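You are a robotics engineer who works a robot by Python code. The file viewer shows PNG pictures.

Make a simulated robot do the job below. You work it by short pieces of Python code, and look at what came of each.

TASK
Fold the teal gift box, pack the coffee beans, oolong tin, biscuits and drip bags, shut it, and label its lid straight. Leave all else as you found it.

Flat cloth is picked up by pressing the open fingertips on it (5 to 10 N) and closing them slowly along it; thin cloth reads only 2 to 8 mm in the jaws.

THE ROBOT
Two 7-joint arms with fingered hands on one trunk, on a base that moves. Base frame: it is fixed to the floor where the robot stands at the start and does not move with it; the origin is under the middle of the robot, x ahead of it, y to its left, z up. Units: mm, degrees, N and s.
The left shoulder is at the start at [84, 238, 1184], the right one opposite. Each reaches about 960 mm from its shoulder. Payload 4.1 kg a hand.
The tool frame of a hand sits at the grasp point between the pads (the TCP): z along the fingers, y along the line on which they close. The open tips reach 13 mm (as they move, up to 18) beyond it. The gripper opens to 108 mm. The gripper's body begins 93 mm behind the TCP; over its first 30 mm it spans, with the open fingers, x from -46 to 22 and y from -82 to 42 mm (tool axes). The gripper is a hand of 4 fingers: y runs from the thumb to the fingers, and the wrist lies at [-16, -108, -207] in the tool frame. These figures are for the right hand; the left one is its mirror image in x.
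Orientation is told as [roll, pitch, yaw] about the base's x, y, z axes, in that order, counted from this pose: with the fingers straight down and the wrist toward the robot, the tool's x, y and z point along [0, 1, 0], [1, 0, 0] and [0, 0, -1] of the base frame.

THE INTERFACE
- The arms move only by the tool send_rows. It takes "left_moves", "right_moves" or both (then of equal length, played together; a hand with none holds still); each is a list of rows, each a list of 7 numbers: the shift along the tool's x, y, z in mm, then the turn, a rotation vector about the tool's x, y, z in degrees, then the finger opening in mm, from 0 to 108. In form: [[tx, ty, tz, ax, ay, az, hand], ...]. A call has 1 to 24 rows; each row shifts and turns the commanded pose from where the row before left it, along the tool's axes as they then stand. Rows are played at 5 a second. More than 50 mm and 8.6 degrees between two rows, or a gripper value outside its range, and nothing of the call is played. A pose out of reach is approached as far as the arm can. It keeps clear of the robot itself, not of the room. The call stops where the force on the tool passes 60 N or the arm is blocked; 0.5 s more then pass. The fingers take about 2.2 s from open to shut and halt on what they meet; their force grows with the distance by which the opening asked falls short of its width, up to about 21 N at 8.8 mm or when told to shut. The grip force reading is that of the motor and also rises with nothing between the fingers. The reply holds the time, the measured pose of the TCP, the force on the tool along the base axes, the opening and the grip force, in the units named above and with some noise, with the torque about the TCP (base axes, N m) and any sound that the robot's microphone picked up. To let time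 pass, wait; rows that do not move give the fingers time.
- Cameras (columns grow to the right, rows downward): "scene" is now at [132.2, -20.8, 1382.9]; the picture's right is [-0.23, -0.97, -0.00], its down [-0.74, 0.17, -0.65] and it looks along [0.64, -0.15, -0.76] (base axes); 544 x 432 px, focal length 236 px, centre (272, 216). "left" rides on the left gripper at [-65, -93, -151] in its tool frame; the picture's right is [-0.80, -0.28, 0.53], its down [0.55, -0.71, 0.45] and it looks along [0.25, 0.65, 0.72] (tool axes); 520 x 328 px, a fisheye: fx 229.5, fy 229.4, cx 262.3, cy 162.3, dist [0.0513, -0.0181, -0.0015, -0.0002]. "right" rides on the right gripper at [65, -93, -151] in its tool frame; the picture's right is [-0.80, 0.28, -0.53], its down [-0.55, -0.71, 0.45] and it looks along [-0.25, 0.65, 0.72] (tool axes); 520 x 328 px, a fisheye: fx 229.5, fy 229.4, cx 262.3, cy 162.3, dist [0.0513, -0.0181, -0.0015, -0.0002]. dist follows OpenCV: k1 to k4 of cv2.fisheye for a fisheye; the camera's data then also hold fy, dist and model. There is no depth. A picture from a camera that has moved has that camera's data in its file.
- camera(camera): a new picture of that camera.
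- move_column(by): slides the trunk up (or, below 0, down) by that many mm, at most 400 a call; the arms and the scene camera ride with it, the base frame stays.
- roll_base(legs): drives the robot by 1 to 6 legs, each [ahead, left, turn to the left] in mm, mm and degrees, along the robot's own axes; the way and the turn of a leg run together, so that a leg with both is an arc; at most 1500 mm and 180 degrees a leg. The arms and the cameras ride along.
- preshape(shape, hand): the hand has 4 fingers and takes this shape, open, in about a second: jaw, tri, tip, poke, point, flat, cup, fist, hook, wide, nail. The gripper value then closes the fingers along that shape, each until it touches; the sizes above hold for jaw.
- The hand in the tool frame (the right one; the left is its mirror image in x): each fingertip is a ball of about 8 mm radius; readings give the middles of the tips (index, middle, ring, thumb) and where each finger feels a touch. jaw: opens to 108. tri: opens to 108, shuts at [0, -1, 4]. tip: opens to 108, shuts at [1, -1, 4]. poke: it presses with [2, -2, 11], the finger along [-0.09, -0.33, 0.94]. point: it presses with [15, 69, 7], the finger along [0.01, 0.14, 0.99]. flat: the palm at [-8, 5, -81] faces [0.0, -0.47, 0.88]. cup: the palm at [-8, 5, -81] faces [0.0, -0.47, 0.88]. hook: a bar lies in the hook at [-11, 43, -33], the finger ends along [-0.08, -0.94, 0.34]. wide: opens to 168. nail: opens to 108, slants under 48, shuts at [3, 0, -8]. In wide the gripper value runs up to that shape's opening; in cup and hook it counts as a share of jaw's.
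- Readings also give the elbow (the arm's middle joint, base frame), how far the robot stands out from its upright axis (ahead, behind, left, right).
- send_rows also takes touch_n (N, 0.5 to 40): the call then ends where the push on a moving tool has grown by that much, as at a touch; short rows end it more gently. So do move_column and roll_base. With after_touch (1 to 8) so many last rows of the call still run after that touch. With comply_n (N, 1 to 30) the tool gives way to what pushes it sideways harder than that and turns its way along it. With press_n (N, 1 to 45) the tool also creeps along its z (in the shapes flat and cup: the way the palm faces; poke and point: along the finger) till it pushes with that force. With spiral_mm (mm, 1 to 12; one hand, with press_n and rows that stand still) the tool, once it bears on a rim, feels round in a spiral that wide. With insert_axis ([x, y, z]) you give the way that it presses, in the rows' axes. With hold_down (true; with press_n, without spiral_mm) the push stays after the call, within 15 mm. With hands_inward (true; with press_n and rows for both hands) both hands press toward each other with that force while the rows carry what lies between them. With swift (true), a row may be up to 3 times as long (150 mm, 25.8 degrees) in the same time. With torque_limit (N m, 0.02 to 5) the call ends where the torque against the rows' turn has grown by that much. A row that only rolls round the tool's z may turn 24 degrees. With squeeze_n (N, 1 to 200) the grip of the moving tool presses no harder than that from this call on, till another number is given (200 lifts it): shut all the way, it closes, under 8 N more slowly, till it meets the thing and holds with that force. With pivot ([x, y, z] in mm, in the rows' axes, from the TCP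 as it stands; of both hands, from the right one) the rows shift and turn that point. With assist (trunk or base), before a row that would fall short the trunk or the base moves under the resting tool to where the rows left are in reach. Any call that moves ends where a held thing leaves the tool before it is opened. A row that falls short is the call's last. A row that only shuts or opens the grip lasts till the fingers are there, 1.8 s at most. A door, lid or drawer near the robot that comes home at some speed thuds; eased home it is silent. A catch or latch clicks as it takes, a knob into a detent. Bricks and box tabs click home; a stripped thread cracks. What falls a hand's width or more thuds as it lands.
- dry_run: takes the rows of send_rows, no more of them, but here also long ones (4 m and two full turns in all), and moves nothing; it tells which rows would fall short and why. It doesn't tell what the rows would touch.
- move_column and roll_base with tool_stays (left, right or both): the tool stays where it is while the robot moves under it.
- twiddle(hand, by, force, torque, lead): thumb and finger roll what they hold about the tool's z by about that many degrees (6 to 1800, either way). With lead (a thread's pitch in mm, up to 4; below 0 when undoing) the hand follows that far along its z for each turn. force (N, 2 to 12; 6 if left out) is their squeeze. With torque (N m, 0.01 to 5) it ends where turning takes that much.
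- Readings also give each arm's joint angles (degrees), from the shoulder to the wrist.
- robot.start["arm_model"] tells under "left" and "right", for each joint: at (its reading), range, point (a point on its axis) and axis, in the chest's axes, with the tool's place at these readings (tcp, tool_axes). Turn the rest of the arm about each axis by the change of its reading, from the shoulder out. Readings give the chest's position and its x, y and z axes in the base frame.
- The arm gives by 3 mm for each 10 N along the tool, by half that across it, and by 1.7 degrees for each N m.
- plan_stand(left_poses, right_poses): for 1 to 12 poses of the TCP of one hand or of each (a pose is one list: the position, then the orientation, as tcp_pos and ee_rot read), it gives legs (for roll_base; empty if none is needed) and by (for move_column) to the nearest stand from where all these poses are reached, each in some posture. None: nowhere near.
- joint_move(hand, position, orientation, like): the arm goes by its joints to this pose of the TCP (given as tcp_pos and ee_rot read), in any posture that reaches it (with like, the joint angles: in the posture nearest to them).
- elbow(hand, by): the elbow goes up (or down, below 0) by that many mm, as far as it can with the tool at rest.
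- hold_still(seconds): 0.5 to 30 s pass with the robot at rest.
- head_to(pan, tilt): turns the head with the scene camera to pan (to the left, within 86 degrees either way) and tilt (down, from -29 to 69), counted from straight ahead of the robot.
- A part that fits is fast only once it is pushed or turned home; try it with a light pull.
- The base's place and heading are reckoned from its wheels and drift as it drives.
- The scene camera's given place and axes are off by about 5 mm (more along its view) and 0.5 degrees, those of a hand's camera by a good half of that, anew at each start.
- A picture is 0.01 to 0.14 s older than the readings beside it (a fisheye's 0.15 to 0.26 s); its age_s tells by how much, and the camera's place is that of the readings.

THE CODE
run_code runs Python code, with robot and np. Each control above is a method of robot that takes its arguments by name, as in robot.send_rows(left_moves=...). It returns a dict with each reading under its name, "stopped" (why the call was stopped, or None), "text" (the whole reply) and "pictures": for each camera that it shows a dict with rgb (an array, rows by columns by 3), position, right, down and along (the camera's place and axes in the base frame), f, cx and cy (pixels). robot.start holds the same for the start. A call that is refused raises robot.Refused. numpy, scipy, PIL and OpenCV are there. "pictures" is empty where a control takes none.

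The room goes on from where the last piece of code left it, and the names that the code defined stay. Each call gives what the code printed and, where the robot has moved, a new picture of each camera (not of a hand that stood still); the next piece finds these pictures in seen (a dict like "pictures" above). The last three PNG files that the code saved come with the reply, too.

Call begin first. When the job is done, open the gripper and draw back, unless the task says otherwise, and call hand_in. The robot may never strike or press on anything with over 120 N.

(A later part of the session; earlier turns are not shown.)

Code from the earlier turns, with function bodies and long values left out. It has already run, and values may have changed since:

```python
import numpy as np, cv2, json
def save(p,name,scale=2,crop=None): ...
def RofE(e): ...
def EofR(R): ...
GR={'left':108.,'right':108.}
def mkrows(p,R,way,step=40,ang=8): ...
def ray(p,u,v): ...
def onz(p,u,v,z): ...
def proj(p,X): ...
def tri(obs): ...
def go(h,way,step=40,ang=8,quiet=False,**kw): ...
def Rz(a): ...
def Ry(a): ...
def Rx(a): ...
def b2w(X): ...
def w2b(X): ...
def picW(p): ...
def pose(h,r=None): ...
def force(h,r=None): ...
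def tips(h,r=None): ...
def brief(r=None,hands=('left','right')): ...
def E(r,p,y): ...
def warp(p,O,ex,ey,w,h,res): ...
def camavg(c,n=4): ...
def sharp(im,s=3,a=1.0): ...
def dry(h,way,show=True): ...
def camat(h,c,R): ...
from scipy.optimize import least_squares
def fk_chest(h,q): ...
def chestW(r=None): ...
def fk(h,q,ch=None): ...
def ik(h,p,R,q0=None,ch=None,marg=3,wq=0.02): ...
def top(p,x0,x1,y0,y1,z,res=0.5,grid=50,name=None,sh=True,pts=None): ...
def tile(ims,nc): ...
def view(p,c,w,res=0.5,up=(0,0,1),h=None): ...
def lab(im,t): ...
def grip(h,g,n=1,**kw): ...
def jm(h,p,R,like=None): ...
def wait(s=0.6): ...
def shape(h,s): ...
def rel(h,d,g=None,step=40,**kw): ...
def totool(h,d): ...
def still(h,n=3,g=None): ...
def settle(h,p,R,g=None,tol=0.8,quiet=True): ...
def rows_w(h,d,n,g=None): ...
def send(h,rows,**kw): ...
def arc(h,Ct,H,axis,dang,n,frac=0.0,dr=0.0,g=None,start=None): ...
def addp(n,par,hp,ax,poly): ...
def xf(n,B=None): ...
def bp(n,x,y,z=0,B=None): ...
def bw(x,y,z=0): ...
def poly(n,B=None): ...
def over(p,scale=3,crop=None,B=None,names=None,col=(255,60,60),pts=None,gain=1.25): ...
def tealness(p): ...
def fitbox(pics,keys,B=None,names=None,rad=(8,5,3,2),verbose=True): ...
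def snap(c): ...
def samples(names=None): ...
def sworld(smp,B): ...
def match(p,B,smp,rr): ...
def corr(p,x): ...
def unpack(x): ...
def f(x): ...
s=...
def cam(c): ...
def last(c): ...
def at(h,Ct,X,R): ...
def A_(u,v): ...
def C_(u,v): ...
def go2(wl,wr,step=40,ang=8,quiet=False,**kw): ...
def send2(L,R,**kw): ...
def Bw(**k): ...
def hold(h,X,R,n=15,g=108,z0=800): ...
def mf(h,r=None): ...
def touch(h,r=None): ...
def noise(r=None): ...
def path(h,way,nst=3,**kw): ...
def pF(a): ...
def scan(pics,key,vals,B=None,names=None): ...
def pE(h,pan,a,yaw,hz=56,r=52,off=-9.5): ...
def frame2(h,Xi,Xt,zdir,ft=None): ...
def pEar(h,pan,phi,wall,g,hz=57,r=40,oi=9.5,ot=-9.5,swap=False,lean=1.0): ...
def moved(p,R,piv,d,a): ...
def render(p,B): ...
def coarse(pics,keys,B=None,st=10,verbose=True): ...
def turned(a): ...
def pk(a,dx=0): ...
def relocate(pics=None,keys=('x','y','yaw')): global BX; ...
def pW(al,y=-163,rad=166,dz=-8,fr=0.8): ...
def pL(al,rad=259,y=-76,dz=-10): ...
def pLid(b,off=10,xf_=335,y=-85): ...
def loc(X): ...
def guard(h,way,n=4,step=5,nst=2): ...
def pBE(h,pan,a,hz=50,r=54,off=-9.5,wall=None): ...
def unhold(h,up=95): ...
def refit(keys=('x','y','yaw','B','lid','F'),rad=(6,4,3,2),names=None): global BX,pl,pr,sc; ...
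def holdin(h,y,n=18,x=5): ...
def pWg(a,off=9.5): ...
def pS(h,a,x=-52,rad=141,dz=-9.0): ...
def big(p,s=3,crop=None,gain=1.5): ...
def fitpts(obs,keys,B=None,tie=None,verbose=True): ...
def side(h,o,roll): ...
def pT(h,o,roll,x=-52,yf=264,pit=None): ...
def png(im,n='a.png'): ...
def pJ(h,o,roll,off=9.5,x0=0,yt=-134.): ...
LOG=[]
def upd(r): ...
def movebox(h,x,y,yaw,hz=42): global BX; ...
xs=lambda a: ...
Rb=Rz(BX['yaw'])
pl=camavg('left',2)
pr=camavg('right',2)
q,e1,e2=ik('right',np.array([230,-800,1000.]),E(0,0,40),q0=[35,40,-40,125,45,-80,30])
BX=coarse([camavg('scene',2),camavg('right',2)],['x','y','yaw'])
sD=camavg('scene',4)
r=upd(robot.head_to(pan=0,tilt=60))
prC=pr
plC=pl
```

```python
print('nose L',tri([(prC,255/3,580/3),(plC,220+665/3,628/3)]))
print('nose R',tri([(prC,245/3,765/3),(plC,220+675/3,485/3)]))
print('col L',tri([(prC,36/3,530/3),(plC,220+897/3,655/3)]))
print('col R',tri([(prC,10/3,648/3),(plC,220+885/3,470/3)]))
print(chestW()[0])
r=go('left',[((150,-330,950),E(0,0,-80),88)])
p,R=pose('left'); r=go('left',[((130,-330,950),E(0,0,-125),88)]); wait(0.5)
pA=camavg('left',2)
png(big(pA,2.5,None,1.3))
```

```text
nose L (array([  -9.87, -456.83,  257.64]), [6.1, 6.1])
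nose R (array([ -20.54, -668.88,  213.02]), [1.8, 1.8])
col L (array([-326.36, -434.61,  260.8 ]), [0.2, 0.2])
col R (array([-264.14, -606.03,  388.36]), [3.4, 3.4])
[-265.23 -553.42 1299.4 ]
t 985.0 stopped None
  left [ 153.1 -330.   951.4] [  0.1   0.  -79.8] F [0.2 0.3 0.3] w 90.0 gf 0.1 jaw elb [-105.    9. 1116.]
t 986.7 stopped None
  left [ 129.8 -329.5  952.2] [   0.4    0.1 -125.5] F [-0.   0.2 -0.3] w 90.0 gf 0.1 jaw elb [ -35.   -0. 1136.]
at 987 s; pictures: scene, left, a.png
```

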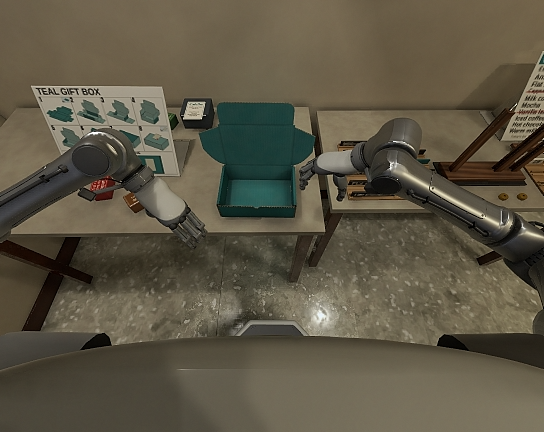

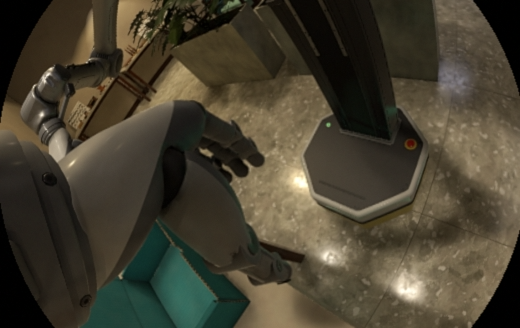

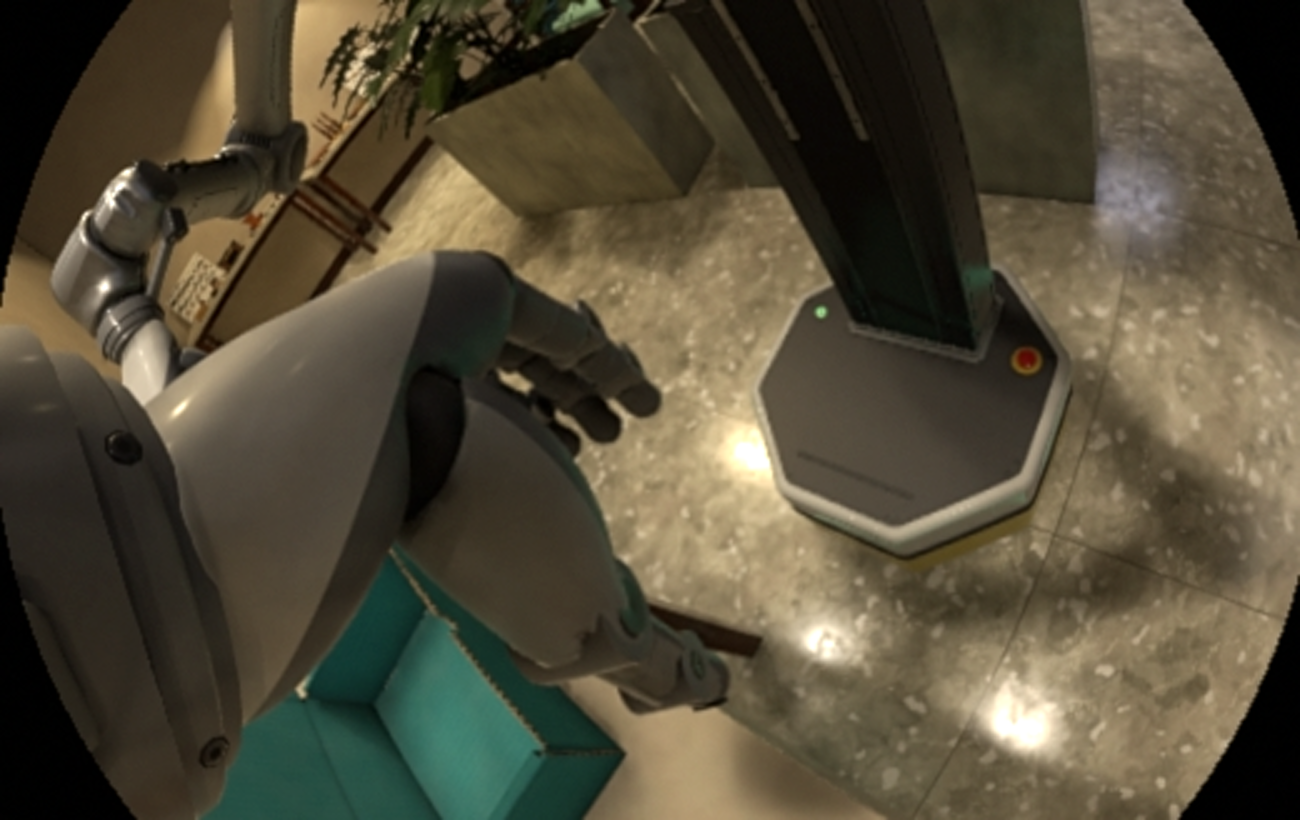

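```python
for n,u,v,z in [('planter',1040,198,0),('planter2',690,195,0),('colR',850,325,240),('colL',980,360,240),('noseL',900,550,240),('noseR',785,495,240),('sideL',1035,490,240),('sideR',757,395,240)]: print(n,onz(pA,u/2.5,v/2.5,z).round(0))
r=go('left',[((180,-250,960),E(0,0,-60),108),((290,30,950),E(0,0,-20),108)]); wait(0.6)
pB=camavg('left',3)
r=go('left',[((260,60,930),E(0,0,-70),108)]); wait(0.6); pC=camavg('left',3)
ims=[top(p_,250,470,-200,120,z,0.45,25) for z in (820,830) for p_ in (pB,pC)]
png(tile(ims,2))
```

```text
planter [-944. -469.    0.]
planter2 [ -866. -1582.     0.]
colR [-345. -689.  240.]
colL [-333. -437.  240.]
noseL [   4. -442.  240.]
noseR [  -7. -659.  240.]
sideL [-150. -286.  240.]
sideR [-161. -804.  240.]
t 991.2 stopped None
  left [289.9  30.  951.2] [  0.2   0.2 -20.2] F [-0.3  0.5 -0.4] w 105.0 gf 0.1 jaw elb [-150.   44. 1175.]
t 993.9 stopped None
  left [258.1  60.  929.7] [ -0.1  -0.3 -70.1] F [ 0.4 -0.1 -0.3] w 105.0 gf 0.0 jaw elb [ -80.   28. 1174.]
at 994 s; pictures: scene, left, a.png
```

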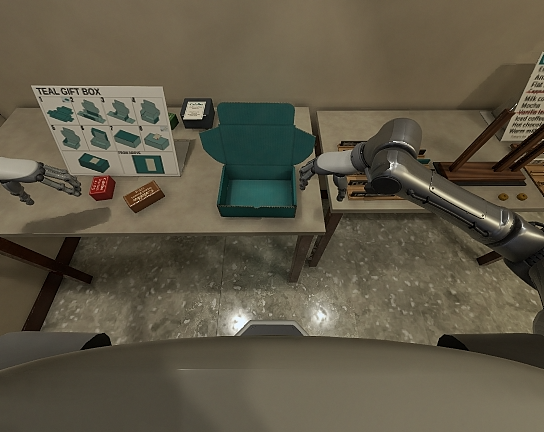

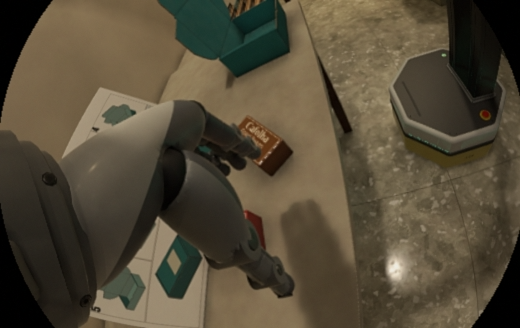

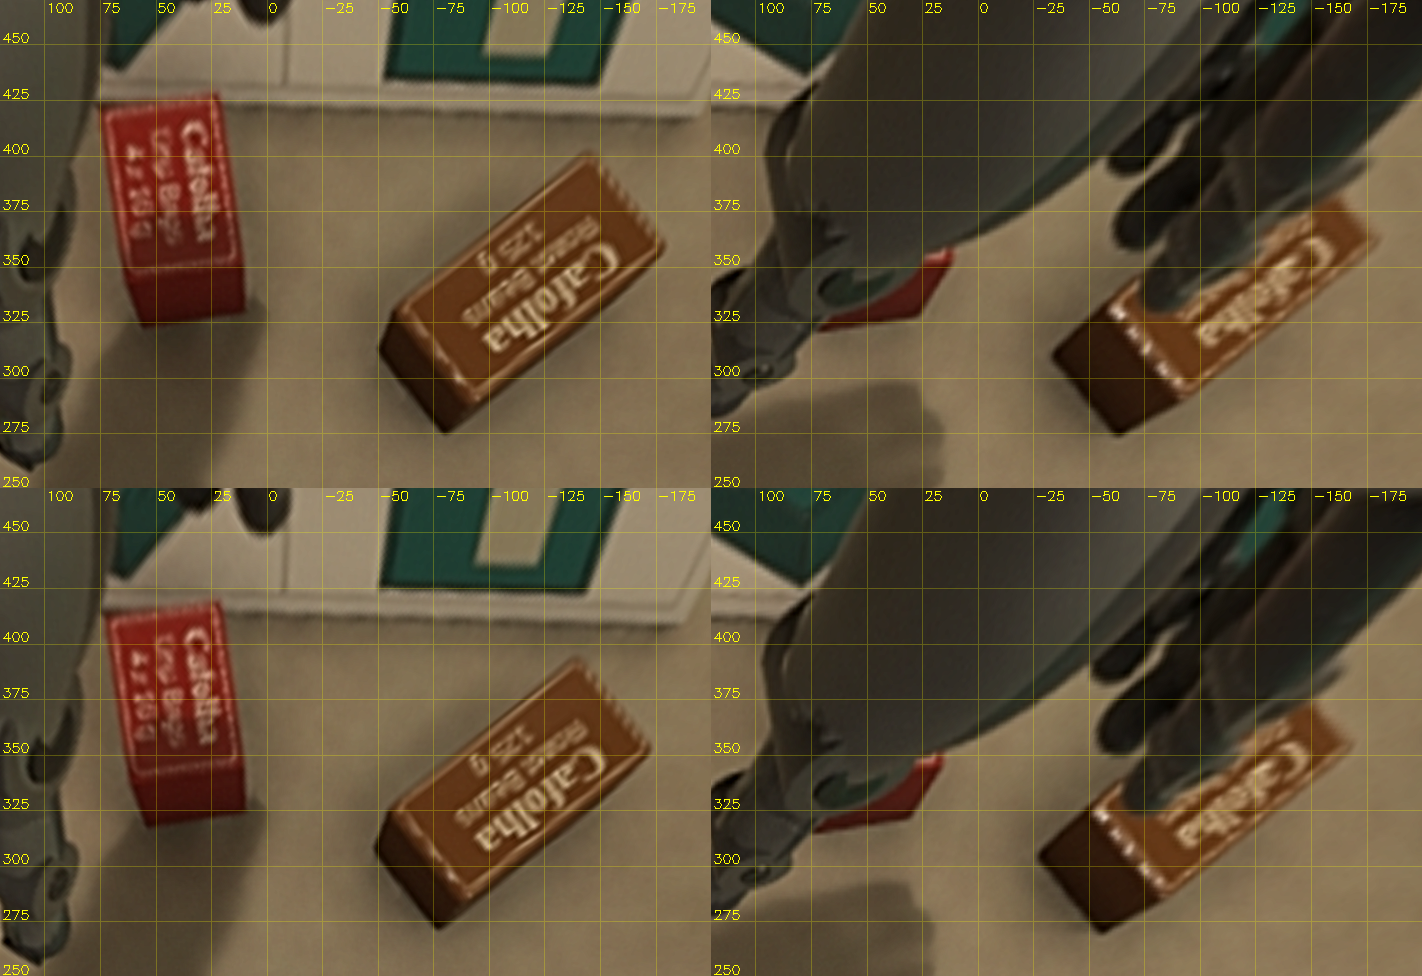

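```python
import inspect
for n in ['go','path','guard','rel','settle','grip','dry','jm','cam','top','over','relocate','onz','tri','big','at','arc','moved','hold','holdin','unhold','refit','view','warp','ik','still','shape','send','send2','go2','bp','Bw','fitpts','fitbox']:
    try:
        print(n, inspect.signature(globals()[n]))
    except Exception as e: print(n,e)
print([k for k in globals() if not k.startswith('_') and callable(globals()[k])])
print(brief())
p=cam('scene')
png(big(p,2),'s.png')
print(BX)
```

```text
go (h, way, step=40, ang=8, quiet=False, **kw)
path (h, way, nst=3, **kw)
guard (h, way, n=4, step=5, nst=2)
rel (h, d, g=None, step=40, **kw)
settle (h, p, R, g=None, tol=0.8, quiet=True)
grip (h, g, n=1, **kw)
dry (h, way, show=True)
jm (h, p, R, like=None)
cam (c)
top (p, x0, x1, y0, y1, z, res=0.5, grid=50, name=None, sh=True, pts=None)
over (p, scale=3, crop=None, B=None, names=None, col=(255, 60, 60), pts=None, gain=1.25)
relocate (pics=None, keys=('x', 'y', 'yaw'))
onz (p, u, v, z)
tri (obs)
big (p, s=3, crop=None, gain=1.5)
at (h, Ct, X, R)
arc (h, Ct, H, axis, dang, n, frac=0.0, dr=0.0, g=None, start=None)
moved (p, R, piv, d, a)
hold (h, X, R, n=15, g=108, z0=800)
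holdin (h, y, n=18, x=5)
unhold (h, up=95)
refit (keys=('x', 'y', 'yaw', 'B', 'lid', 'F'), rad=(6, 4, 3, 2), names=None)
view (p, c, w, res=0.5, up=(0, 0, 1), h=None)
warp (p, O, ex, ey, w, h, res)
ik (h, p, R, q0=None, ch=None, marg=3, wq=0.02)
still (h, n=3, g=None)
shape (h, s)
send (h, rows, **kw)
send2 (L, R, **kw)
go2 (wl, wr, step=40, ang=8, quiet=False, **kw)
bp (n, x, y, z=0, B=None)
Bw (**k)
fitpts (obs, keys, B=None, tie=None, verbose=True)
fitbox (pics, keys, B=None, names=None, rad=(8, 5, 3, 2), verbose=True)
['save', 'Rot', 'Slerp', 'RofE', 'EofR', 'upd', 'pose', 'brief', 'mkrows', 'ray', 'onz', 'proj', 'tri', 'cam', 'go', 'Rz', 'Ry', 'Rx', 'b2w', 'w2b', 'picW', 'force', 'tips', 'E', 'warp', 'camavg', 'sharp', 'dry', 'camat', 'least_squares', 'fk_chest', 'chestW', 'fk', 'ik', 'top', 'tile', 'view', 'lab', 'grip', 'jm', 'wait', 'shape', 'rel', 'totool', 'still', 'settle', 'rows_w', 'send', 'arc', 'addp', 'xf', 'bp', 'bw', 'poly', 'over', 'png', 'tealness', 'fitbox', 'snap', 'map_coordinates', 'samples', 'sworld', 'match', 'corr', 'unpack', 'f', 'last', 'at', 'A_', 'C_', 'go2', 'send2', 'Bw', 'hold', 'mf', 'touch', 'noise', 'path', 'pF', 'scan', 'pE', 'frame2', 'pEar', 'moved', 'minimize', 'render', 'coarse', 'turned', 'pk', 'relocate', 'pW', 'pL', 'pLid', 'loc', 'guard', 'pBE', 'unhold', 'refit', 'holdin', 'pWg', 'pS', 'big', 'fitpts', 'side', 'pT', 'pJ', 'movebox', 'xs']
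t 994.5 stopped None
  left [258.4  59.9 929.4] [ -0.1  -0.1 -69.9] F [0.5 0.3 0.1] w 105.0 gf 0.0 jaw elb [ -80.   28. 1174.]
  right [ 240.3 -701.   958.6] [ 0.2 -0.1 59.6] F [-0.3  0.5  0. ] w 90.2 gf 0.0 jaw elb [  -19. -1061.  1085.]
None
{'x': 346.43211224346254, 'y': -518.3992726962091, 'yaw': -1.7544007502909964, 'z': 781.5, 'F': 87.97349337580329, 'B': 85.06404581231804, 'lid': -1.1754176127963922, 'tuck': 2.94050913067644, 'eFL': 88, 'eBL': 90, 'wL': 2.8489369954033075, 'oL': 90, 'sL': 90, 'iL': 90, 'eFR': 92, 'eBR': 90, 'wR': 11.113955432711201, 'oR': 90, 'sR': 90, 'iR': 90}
at 994 s; pictures: s.png
```

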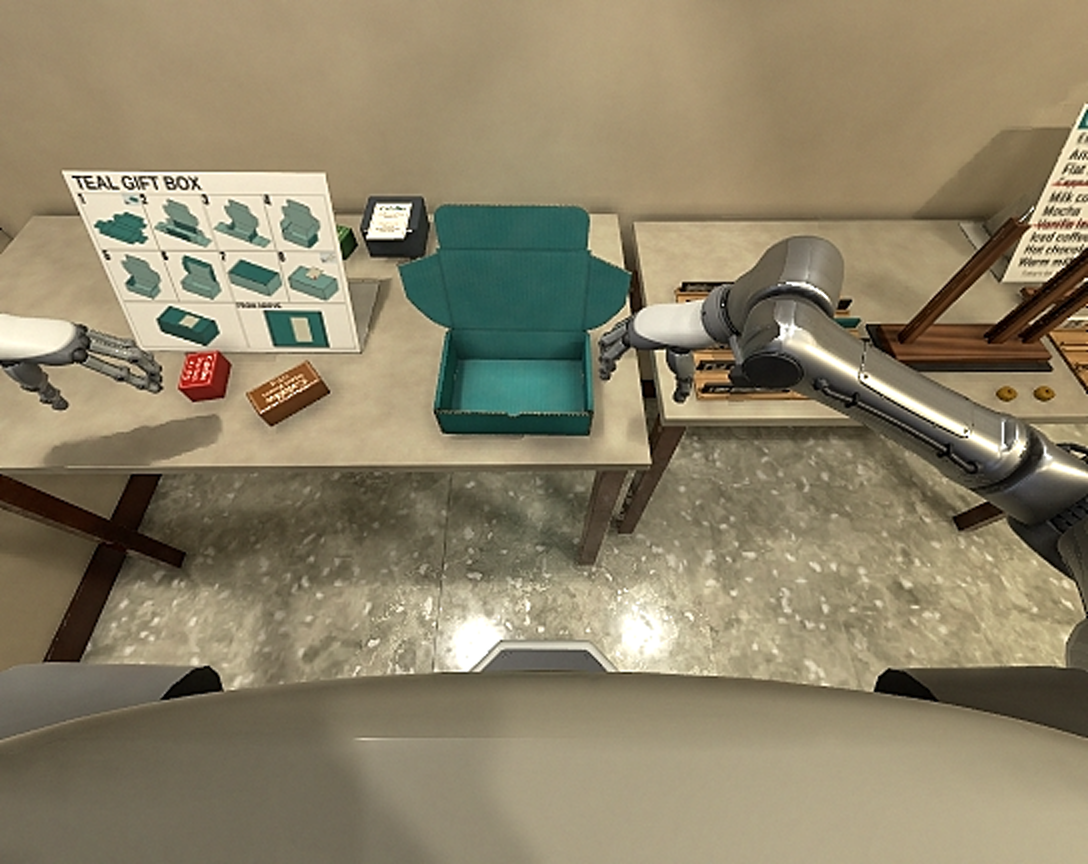

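```python
p=camavg('scene',6)
png(big(p,8,(20,75,200,190),1.0),'card.png')
```

```text
at 994 s; pictures: card.png
```

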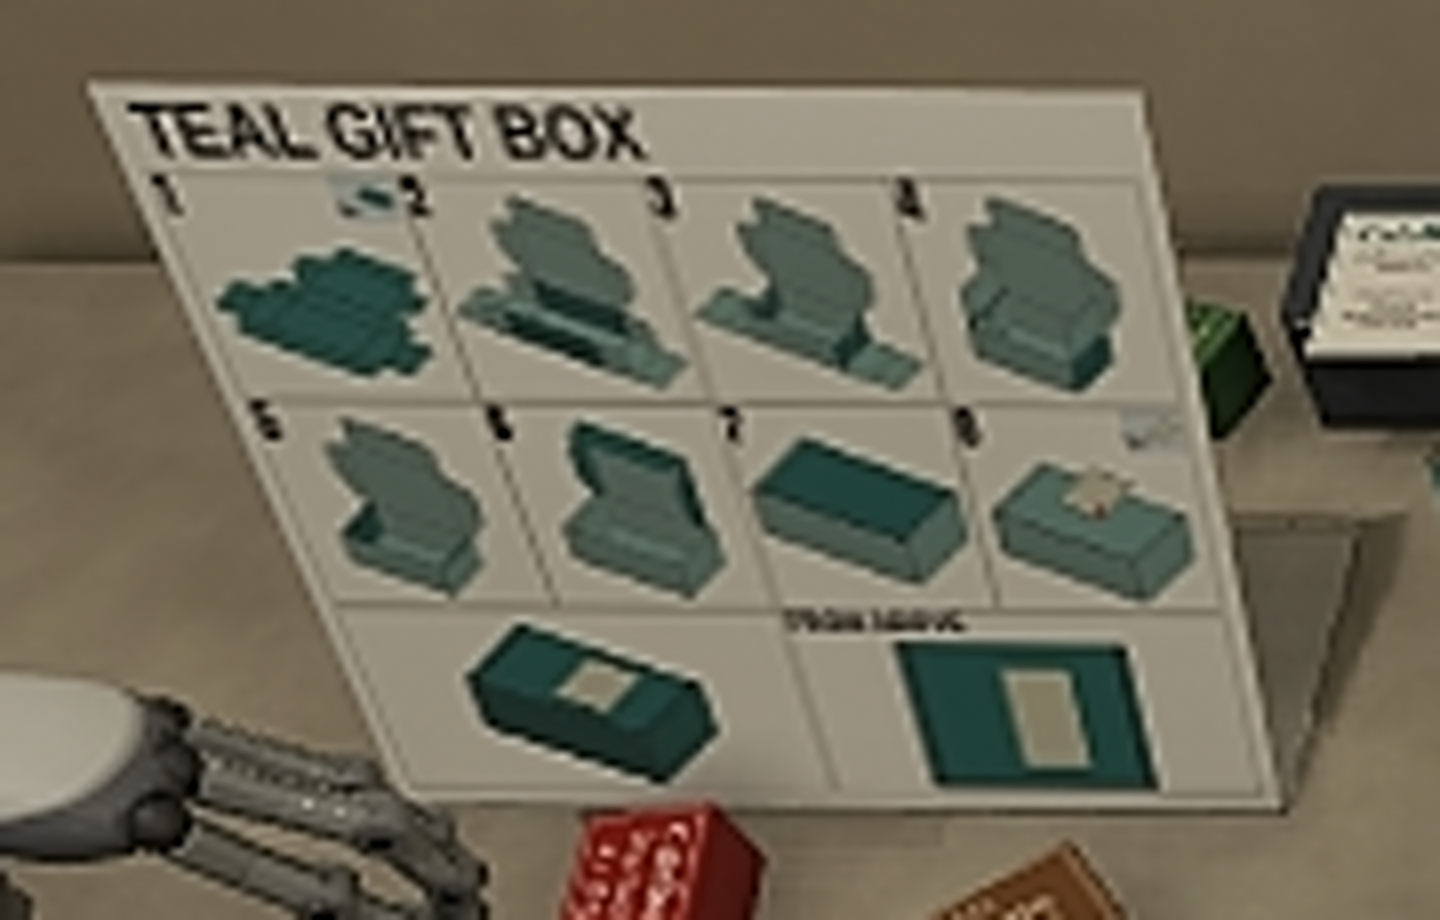

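```python
PS={}
PS['l0']=camavg('left',3)
way=[((270,-60,930),E(0,0,-30),108),((290,-130,920),E(0,0,10),108)]
dry('left',way+[((343,-117,900),E(0,0,38),108),((343,-117,810),E(0,0,38),108)])
go('left',way); wait(0.6)
PS['l1']=camavg('left',3)
png(big(PS['l0'],2),'a.png');png(big(PS['l1'],2),'b.png')
```

```text
every row is in reach
left fingertips at the last pose, as now bent (base frame): [[401.0, 46.0, 807.0], [385.0, 56.0, 807.0], [371.0, 66.0, 810.0], [320.0, -48.0, 809.0]]
t 997.0 stopped None
  left [ 290.7 -130.5  919.5] [-0.2  0.1 10.2] F [ 0.1 -0.7 -0.3] w 105.0 gf 0.0 jaw elb [-136.  -27. 1053.]
at 998 s; pictures: scene, left, a.png, b.png
```

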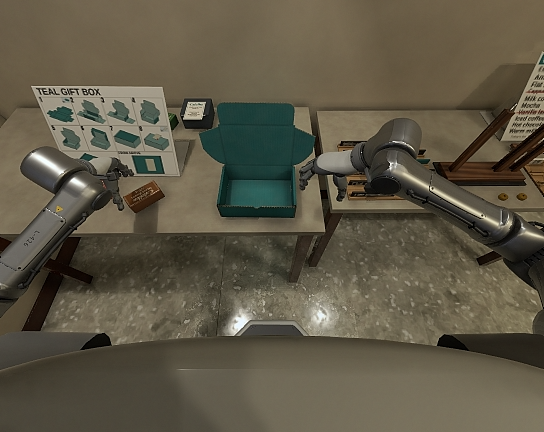

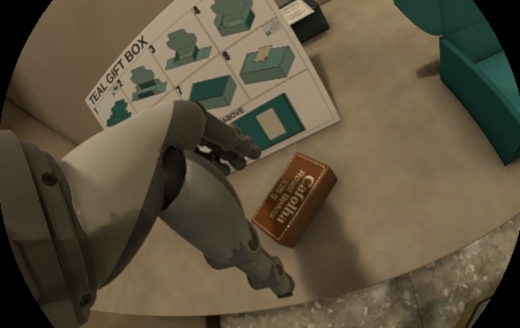

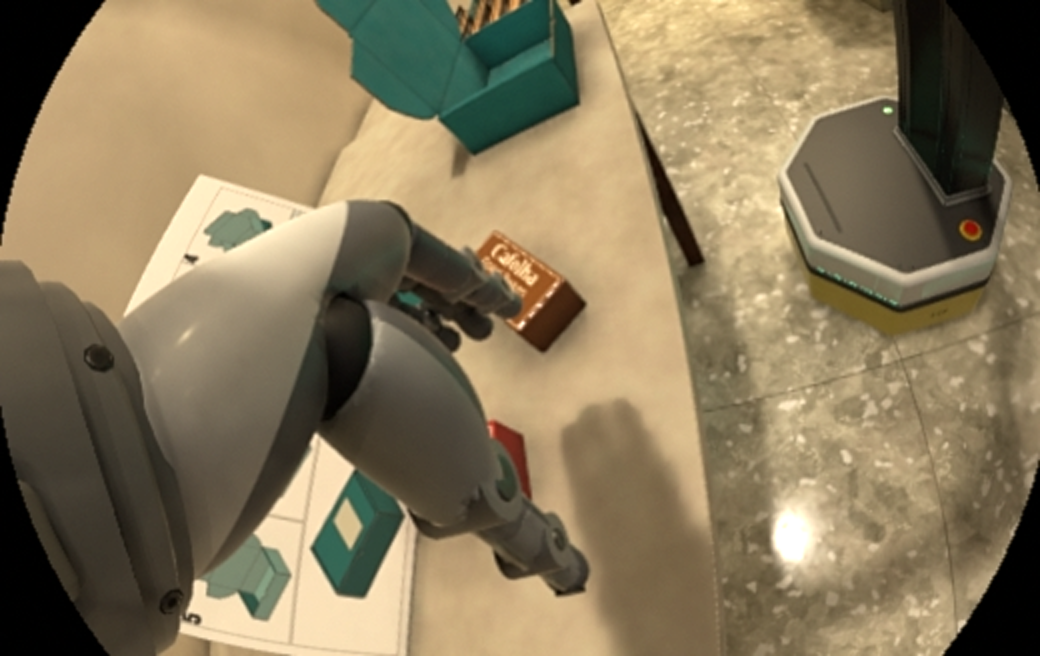

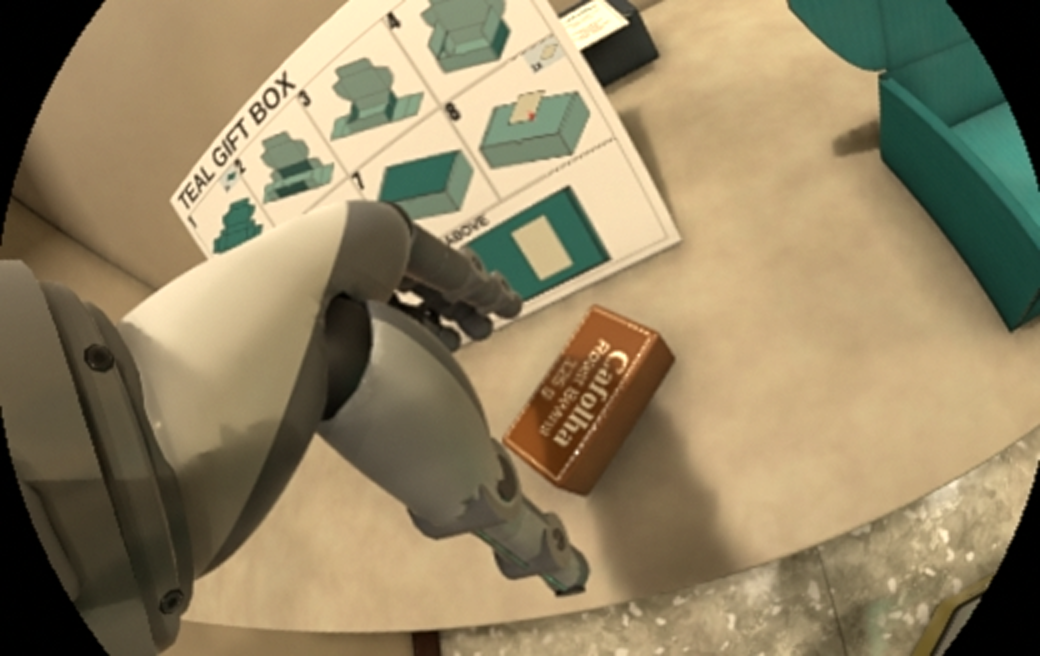

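```python
def cub(c):
    x,y,a,L,W,H=c[:6]; z0=c[6] if len(c)>6 else 780; R=Rz(a)
    return np.array([np.array([x,y,z0])+R@np.array([sx*L/2,sy*W/2,h]) for h in (H,0) for sx,sy in((1,1),(1,-1),(-1,-1),(-1,1))])
def fitcub(obs,c0,fix=()):
    """obs: (pic,u,v,scale); corner assignment by nearest"""
    c=np.array(c0,float); free=[i for i in range(len(c)) if i not in fix]
    for it in range(3):
        K=cub(c); idx=[]
        for o in obs:
            if len(o)>4: idx.append(o[4]); continue
            p,u,v,s=o[:4]; uv=np.array([proj(p,k) for k in K]); idx.append(int(np.argmin(np.linalg.norm(uv-((np.array([u,v])+.5)/s-.5),axis=1))))
        def f(z):
            cc=c.copy(); cc[free]=z; K=cub(cc)
            return np.concatenate([np.array(proj(o[0],K[i]))-((np.array(o[1:3])+.5)/o[3]-.5) for o,i in zip(obs,idx)])
        s=least_squares(f,c[free]); c[free]=s.x
    print(np.round(c,1),'rms',np.sqrt(np.mean(s.fun**2)).round(2),idx); return c
def showcub(p,cs,s=4,crop=None,gain=1.3):
    im=np.ascontiguousarray(big(p,s,None,gain)); allp=[]
    for c in cs:
        K=cub(c)
        for i,j in [(0,1),(1,2),(2,3),(3,0),(4,5),(5,6),(6,7),(7,4),(0,4),(1,5),(2,6),(3,7)]:
            P=np.array([proj(p,K[i]+(K[j]-K[i])*t) for t in np.linspace(0,1,6)]); allp.append(P)
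            cv2.polylines(im,[np.round(((P+.5)*s-.5)).astype(np.int32)],False,(0,255,255),1,cv2.LINE_AA)
    if crop is None:
        A=np.concatenate(allp); lo=np.maximum(A.min(0)-15,0); hi=A.max(0)+15; crop=(lo[0],lo[1],hi[0],hi[1])
    x0,y0,x1,y1=[int(k*s) for k in crop]; return im[y0:y1,x0:x1]
l0,l1=PS['l0'],PS['l1']
G={}
G['beans']=fitcub([(l1,596,306,2),(l1,658,335,2),(l1,555,488,2),(l1,503,440,2),(l1,675,358,2),(l1,585,494,2),(l0,496,231,2),(l0,567,280,2),(l0,585,303,2),(l0,546,352,2),(l0,523,333,2)],[343,-117,-52,108,50,42])
s=camavg('scene',3)
png(showcub(l1,[G['beans']],5),'a.png');png(showcub(l0,[G['beans']],5),'b.png');png(showcub(s,[G['beans']],8),'c.png')
```

```text
Traceback (most recent call last):
  File "code103", line 29, in <module>
    G['beans']=fitcub([(l1,596,306,2),(l1,658,335,2),(l1,555,488,2),(l1,503,440,2),(l1,675,358,2),(l1,585,494,2),(l0,496,231,2),(l0,567,280,2),(l0,585,303,2),(l0,546,352,2),(l0,523,333,2)],[343,-117,-52,108,50,42])
               ~~~~~~^^^^^^^^^^^^^^^^^^^^^^^^^^^^^^^^^^^^^^^^^^^^^^^^^^^^^^^^^^^^^^^^^^^^^^^^^^^^^^^^^^^^^^^^^^^^^^^^^^^^^^^^^^^^^^^^^^^^^^^^^^^^^^^^^^^^^^^^^^^^^^^^^^^^^^^^^^^^^^^^^^^^^^^^^^^^^^^^^^^^^^^^^^^^^^^^^
  File "code103", line 15, in fitcub
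    s=least_squares(f,c[free]); c[free]=s.x
  File "code103", line 14, in f
    return np.concatenate([np.array(proj(o[0],K[i]))-((np.array(o[1:3])+.5)/o[3]-.5) for o,i in zip(obs,idx)])
                                              ~^^^
IndexError: index 9 is out of bounds for axis 0 with size 8
at 998 s; pictures: none, as the robot has not moved
```

```python
def pj(p,X): return np.array(proj(p,X),float).reshape(-1)[:2]
def fitcub(obs,c0,fix=()):
    c=np.array(c0,float); free=[i for i in range(len(c)) if i not in fix]
    for it in range(3):
        K=cub(c); idx=[]
        for o in obs:
            if len(o)>4: idx.append(o[4]); continue
            p,u,v,s=o[:4]; uv=np.array([pj(p,k) for k in K]); idx.append(int(np.argmin(np.linalg.norm(uv-((np.array([u,v])+.5)/s-.5),axis=1))))
        def f(z):
            cc=c.copy(); cc[free]=z; K=cub(cc)
            return np.concatenate([pj(o[0],K[i])-((np.array(o[1:3])+.5)/o[3]-.5) for o,i in zip(obs,idx)])
        s=least_squares(f,c[free]); c[free]=s.x
    print(np.round(c,1),'rms',np.sqrt(np.mean(s.fun**2)).round(2),idx); return c
def showcub(p,cs,s=4,crop=None,gain=1.3):
    im=np.ascontiguousarray(big(p,s,None,gain)); allp=[]
    for c in cs:
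        K=cub(c)
        for i,j in [(0,1),(1,2),(2,3),(3,0),(4,5),(5,6),(6,7),(7,4),(0,4),(1,5),(2,6),(3,7)]:
            P=np.array([pj(p,K[i]+(K[j]-K[i])*t) for t in np.linspace(0,1,6)]); allp.append(P)
            cv2.polylines(im,[np.round(((P+.5)*s-.5)).astype(np.int32)],False,(0,255,255),1,cv2.LINE_AA)
    if crop is None:
        A=np.concatenate(allp); lo=np.maximum(A.min(0)-15,0); hi=A.max(0)+15; crop=(lo[0],lo[1],hi[0],hi[1])
    x0,y0,x1,y1=[int(k*s) for k in crop]; return im[y0:y1,x0:x1]
G['beans']=fitcub([(l1,596,306,2),(l1,658,335,2),(l1,555,488,2),(l1,503,440,2),(l1,675,358,2),(l1,585,494,2),(l0,496,231,2),(l0,567,280,2),(l0,585,303,2),(l0,546,352,2),(l0,523,333,2)],[343,-117,-52,108,50,42])
s=camavg('scene',3)
png(showcub(l1,[G['beans']],5),'a.png');png(showcub(l0,[G['beans']],5),'b.png');png(showcub(s,[G['beans']],8),'c.png')
```

```text
[ 344.6 -117.3  -51.5  112.7   53.2   39.7] rms 0.7 [0, 1, 2, 3, 5, 6, 1, 2, 6, 7, 3]
at 998 s; pictures: a.png, b.png, c.png
```

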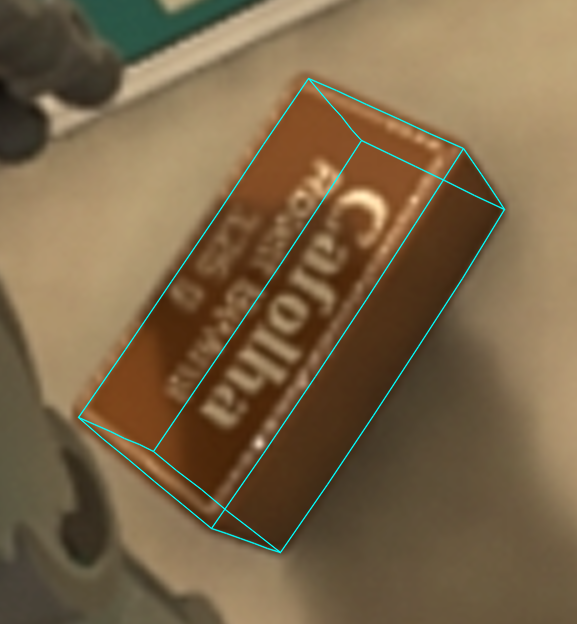

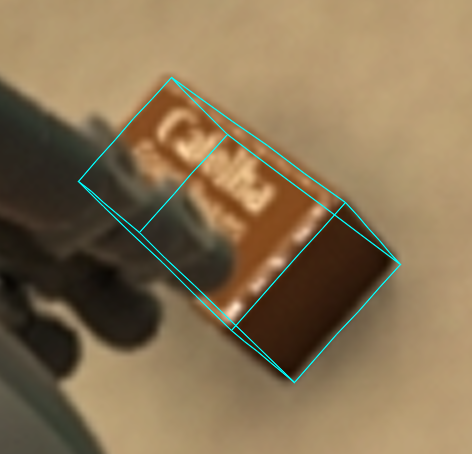

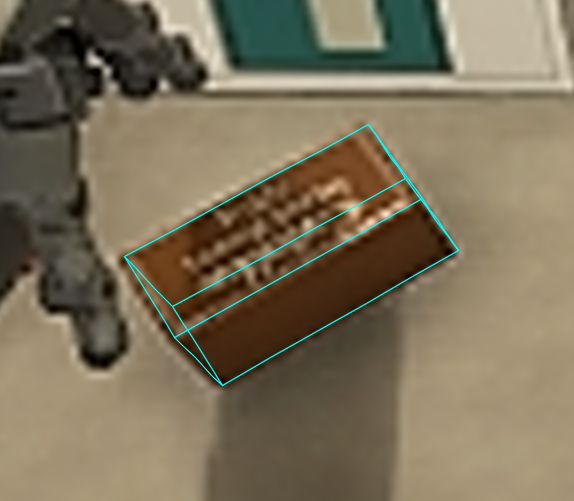

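```python
go('left',[((300,50,920),E(0,0,10),108)]); wait(0.6)
PS['l2']=camavg('left',3)
go('left',[((300,130,900),E(0,0,-20),108)]); wait(0.6)
PS['l3']=camavg('left',3)
png(big(PS['l2'],3,None,1.2),'a.png');png(big(PS['l3'],3,None,1.2),'b.png')
```

```text
t 999.1 stopped None
  left [299.6  54.8 918.6] [ 0.  -0.2 10.4] F [ 0.4 -0.7 -0.6] w 105.0 gf 0.1 jaw elb [-156.   19. 1115.]
t 1001.1 stopped None
  left [301.6 127.  903.1] [ -0.3   0.1 -20.3] F [-0.2 -0.3 -0.4] w 105.0 gf 0.0 jaw elb [-103.   31. 1157.]
at 1002 s; pictures: scene, left, a.png, b.png
```

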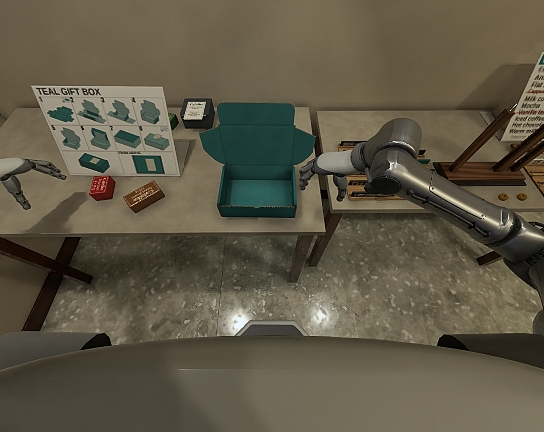

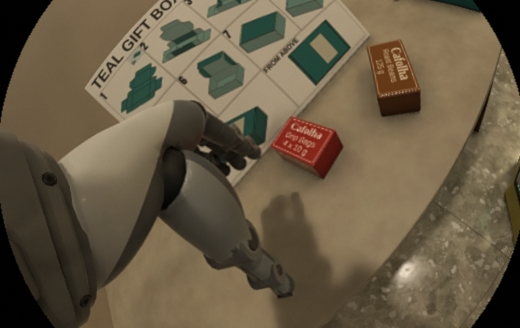

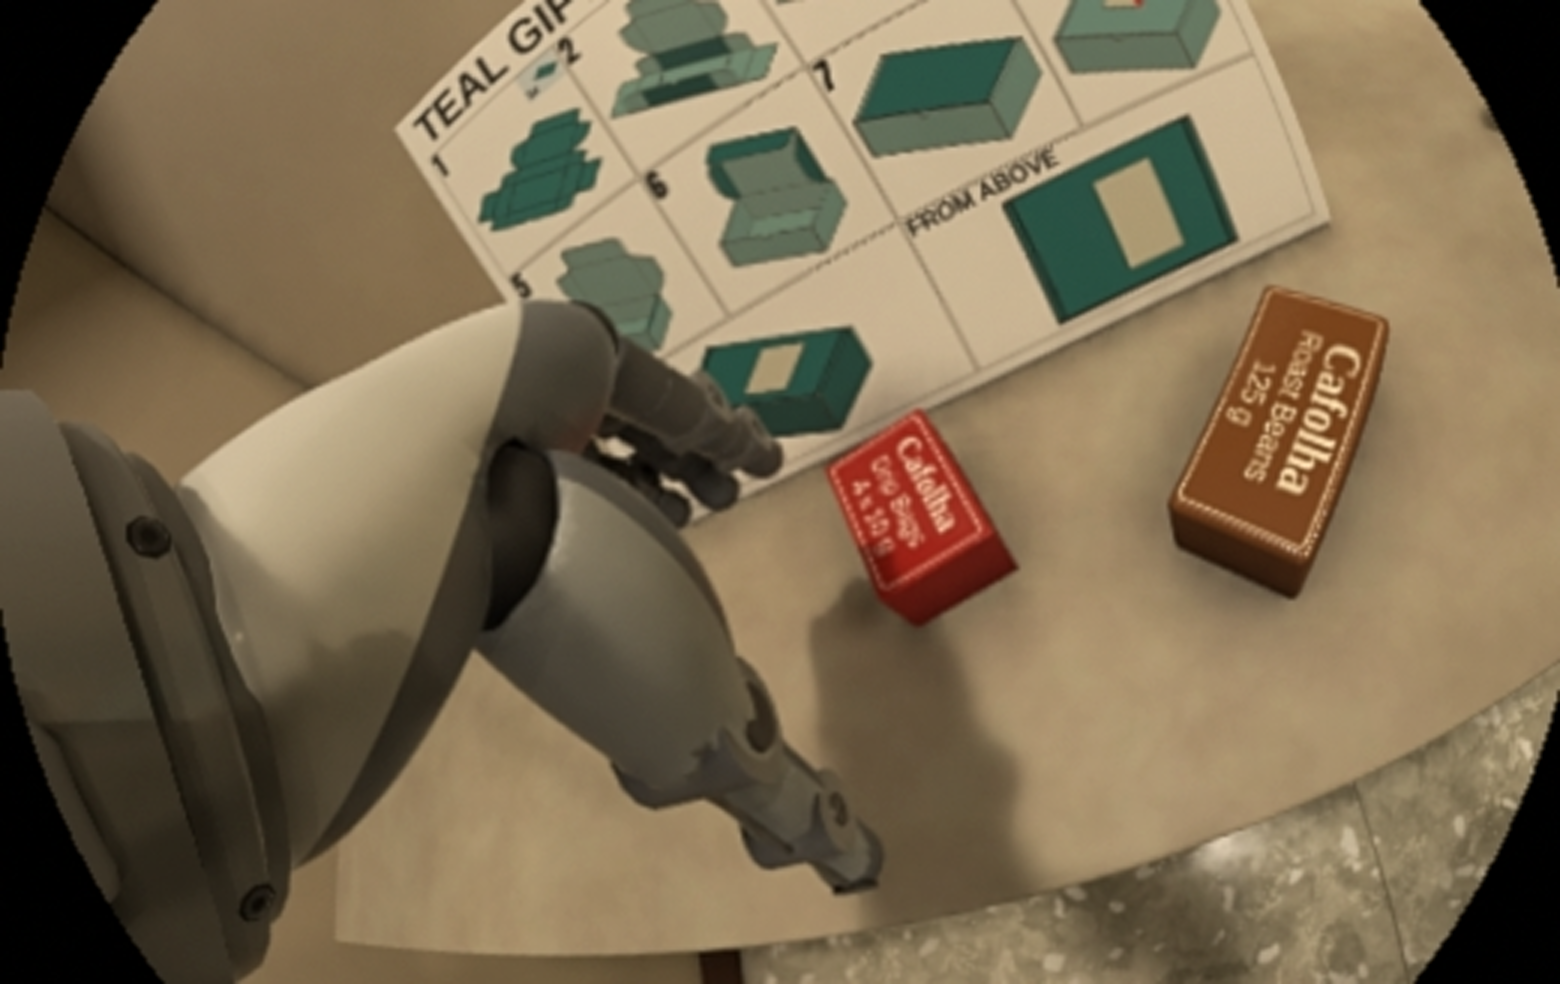

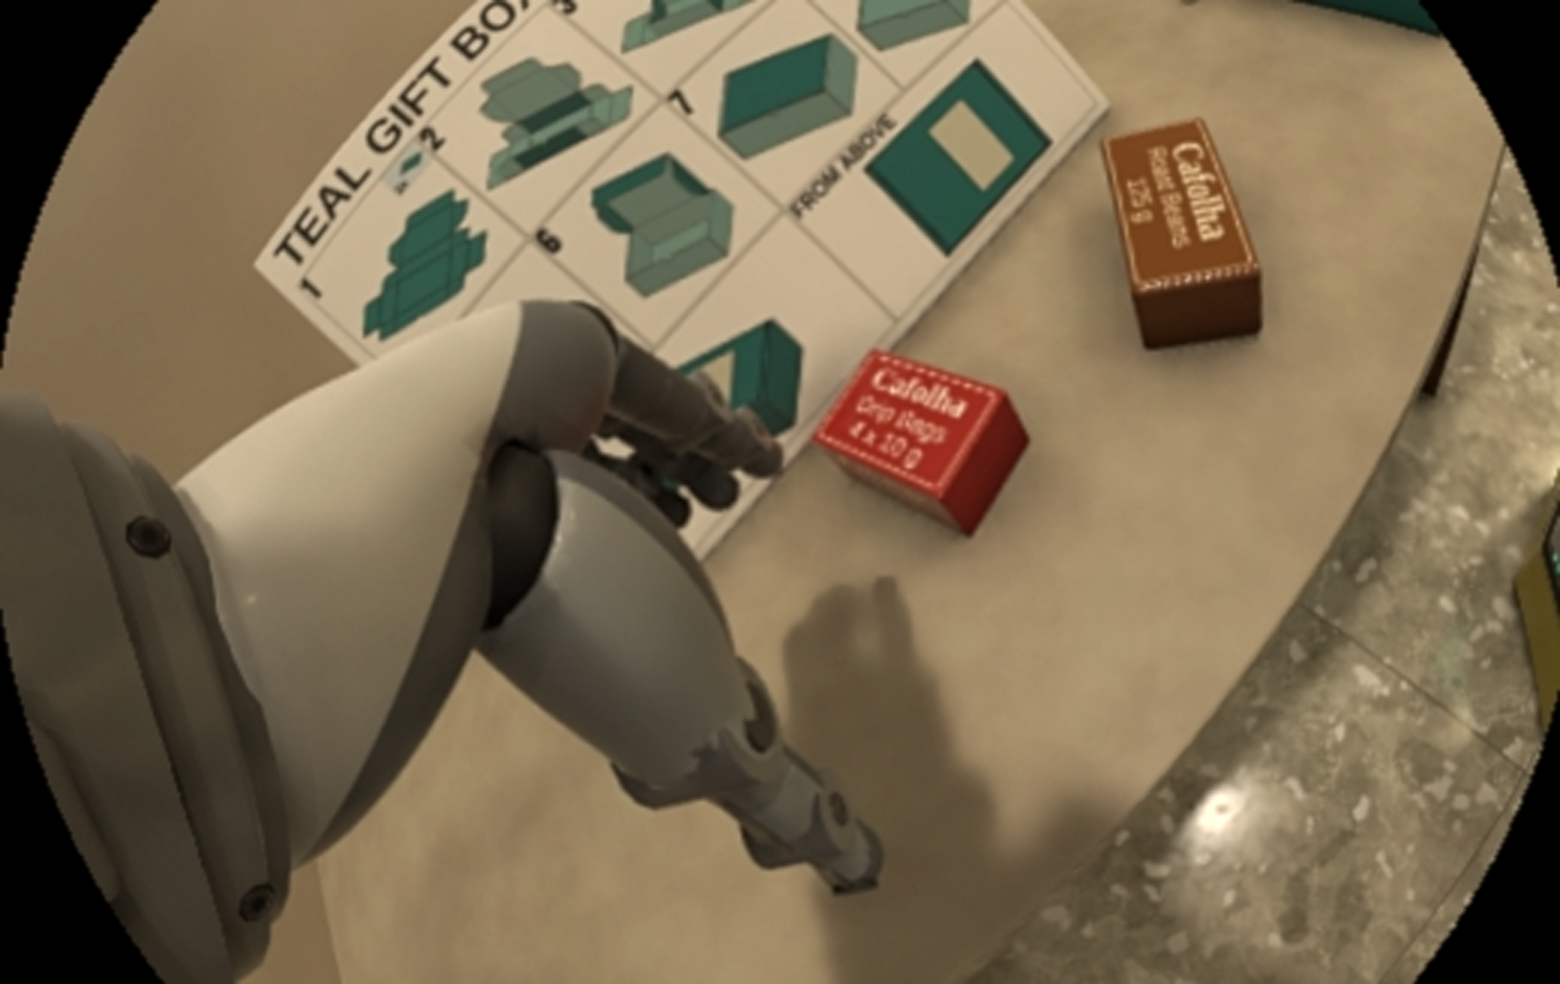

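```python
l2,l3=PS['l2'],PS['l3']
G['drip']=fitcub([(l2,919,408,3),(l2,827,465,3),(l2,886,598,3),(l2,996,531,3),(l2,1019,566,3),(l2,920,627,3),(l3,872,348,3),(l3,812,437,3),(l3,942,503,3),(l3,1003,391,3),(l3,1030,439,3),(l3,971,537,3)],[385,43,8,78,52,45])
G['beans']=fitcub([(l1,596,304,2),(l1,659,334,2),(l1,555,489,2),(l1,501,440,2),(l1,676,358,2),(l1,585,495,2),(l2,1267,283,3),(l2,1391,316,3),(l2,1309,567,3),(l2,1166,503,3),(l2,1297,601,3),(l2,1173,546,3),(l3,1101,139,3),(l3,1202,116,3),(l3,1262,266,3),(l3,1135,290,3),(l3,1262,333,3),(l3,1146,351,3)],G['beans'])
png(showcub(l2,[G['beans'],G['drip']],5),'a.png');png(showcub(l3,[G['beans'],G['drip']],5),'b.png')
```

```text
[390.1  42.4   8.7  80.1  54.1  37.1] rms 0.77 [1, 0, 3, 2, 6, 7, 1, 0, 3, 2, 6, 7]
[ 345.3 -118.1  -51.4  112.5   56.1   43.1] rms 0.85 [0, 1, 2, 3, 5, 6, 0, 1, 2, 3, 6, 7, 0, 1, 2, 3, 6, 7]
at 1002 s; pictures: a.png, b.png
```

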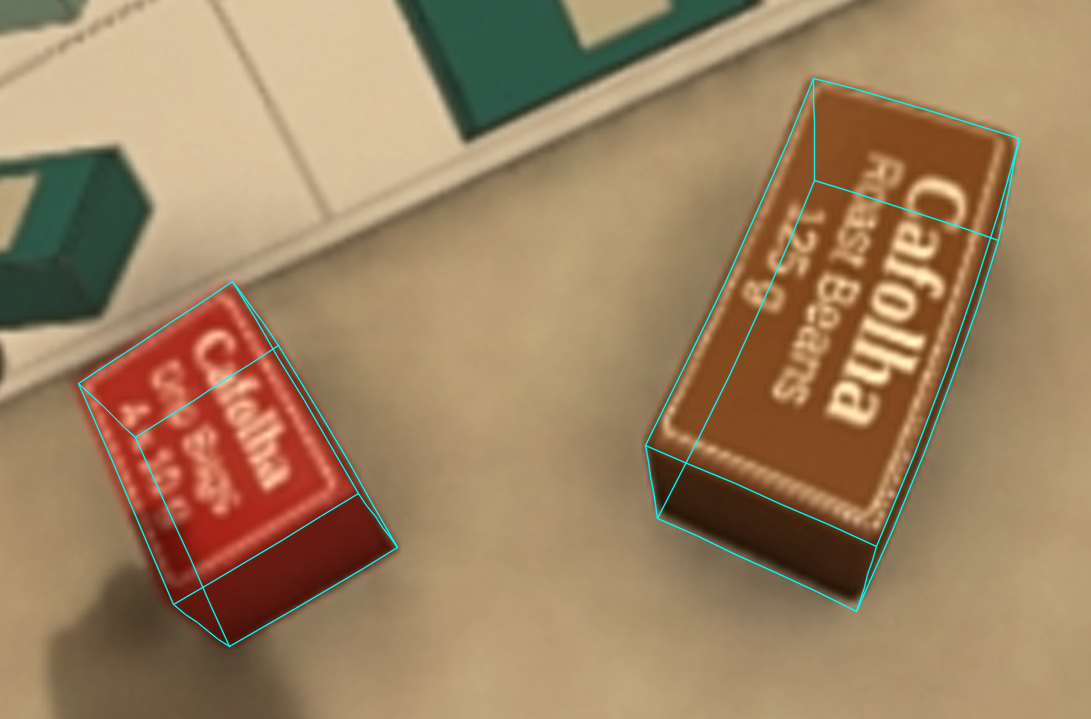

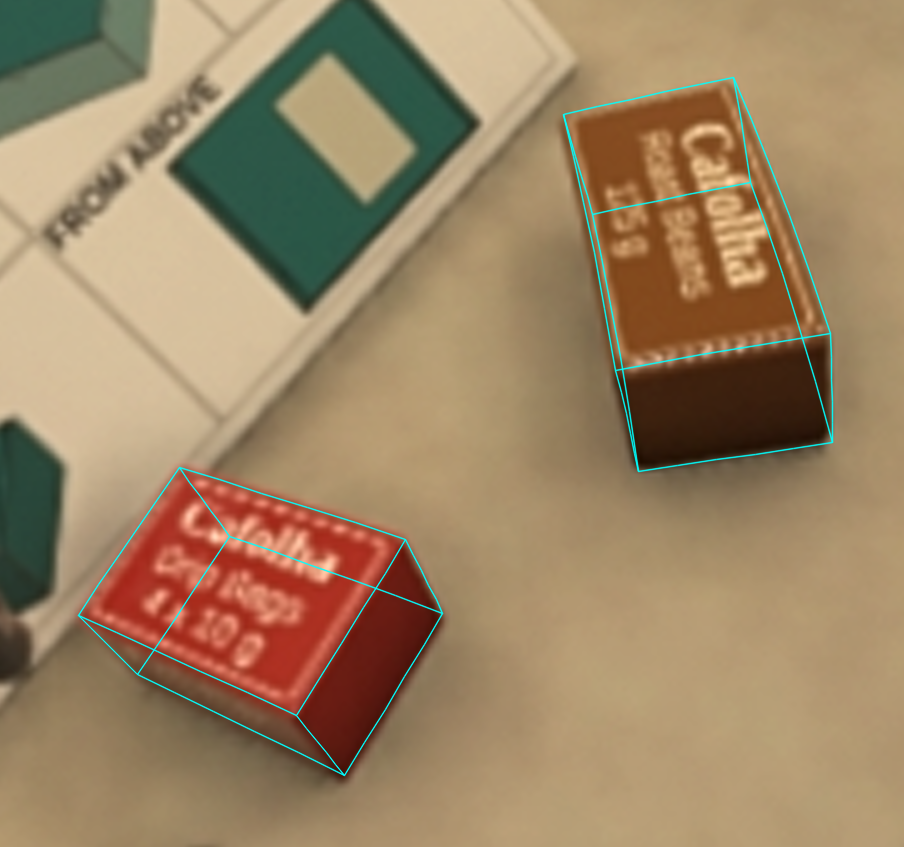

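```python
way=[((280,30,1000),E(0,0,0),108),((300,-150,1170),E(0,0,20),108),((560,-230,1170),E(0,0,35),108)]
t=dry('left',way)
if 'every row' in t:
    go('left',way); wait(0.6)
    PS['l4']=camavg('left',4)
    png(big(PS['l4'],3,None,1.2),'a.png')
```

```text
every row is in reach
left fingertips at the last pose, as now bent (base frame): [[641.0, 2.0, 1167.0], [626.0, 14.0, 1167.0], [613.0, 24.0, 1170.0], [555.0, -87.0, 1168.0]]
t 1005.8 stopped None
  left [ 554.2 -233.6 1169.9] [ 0.3  0.1 35. ] F [-0.3  0.1  0.5] w 105.0 gf 0.0 jaw elb [ 162. -146. 1253.]
at 1006 s; pictures: scene, left, a.png
```

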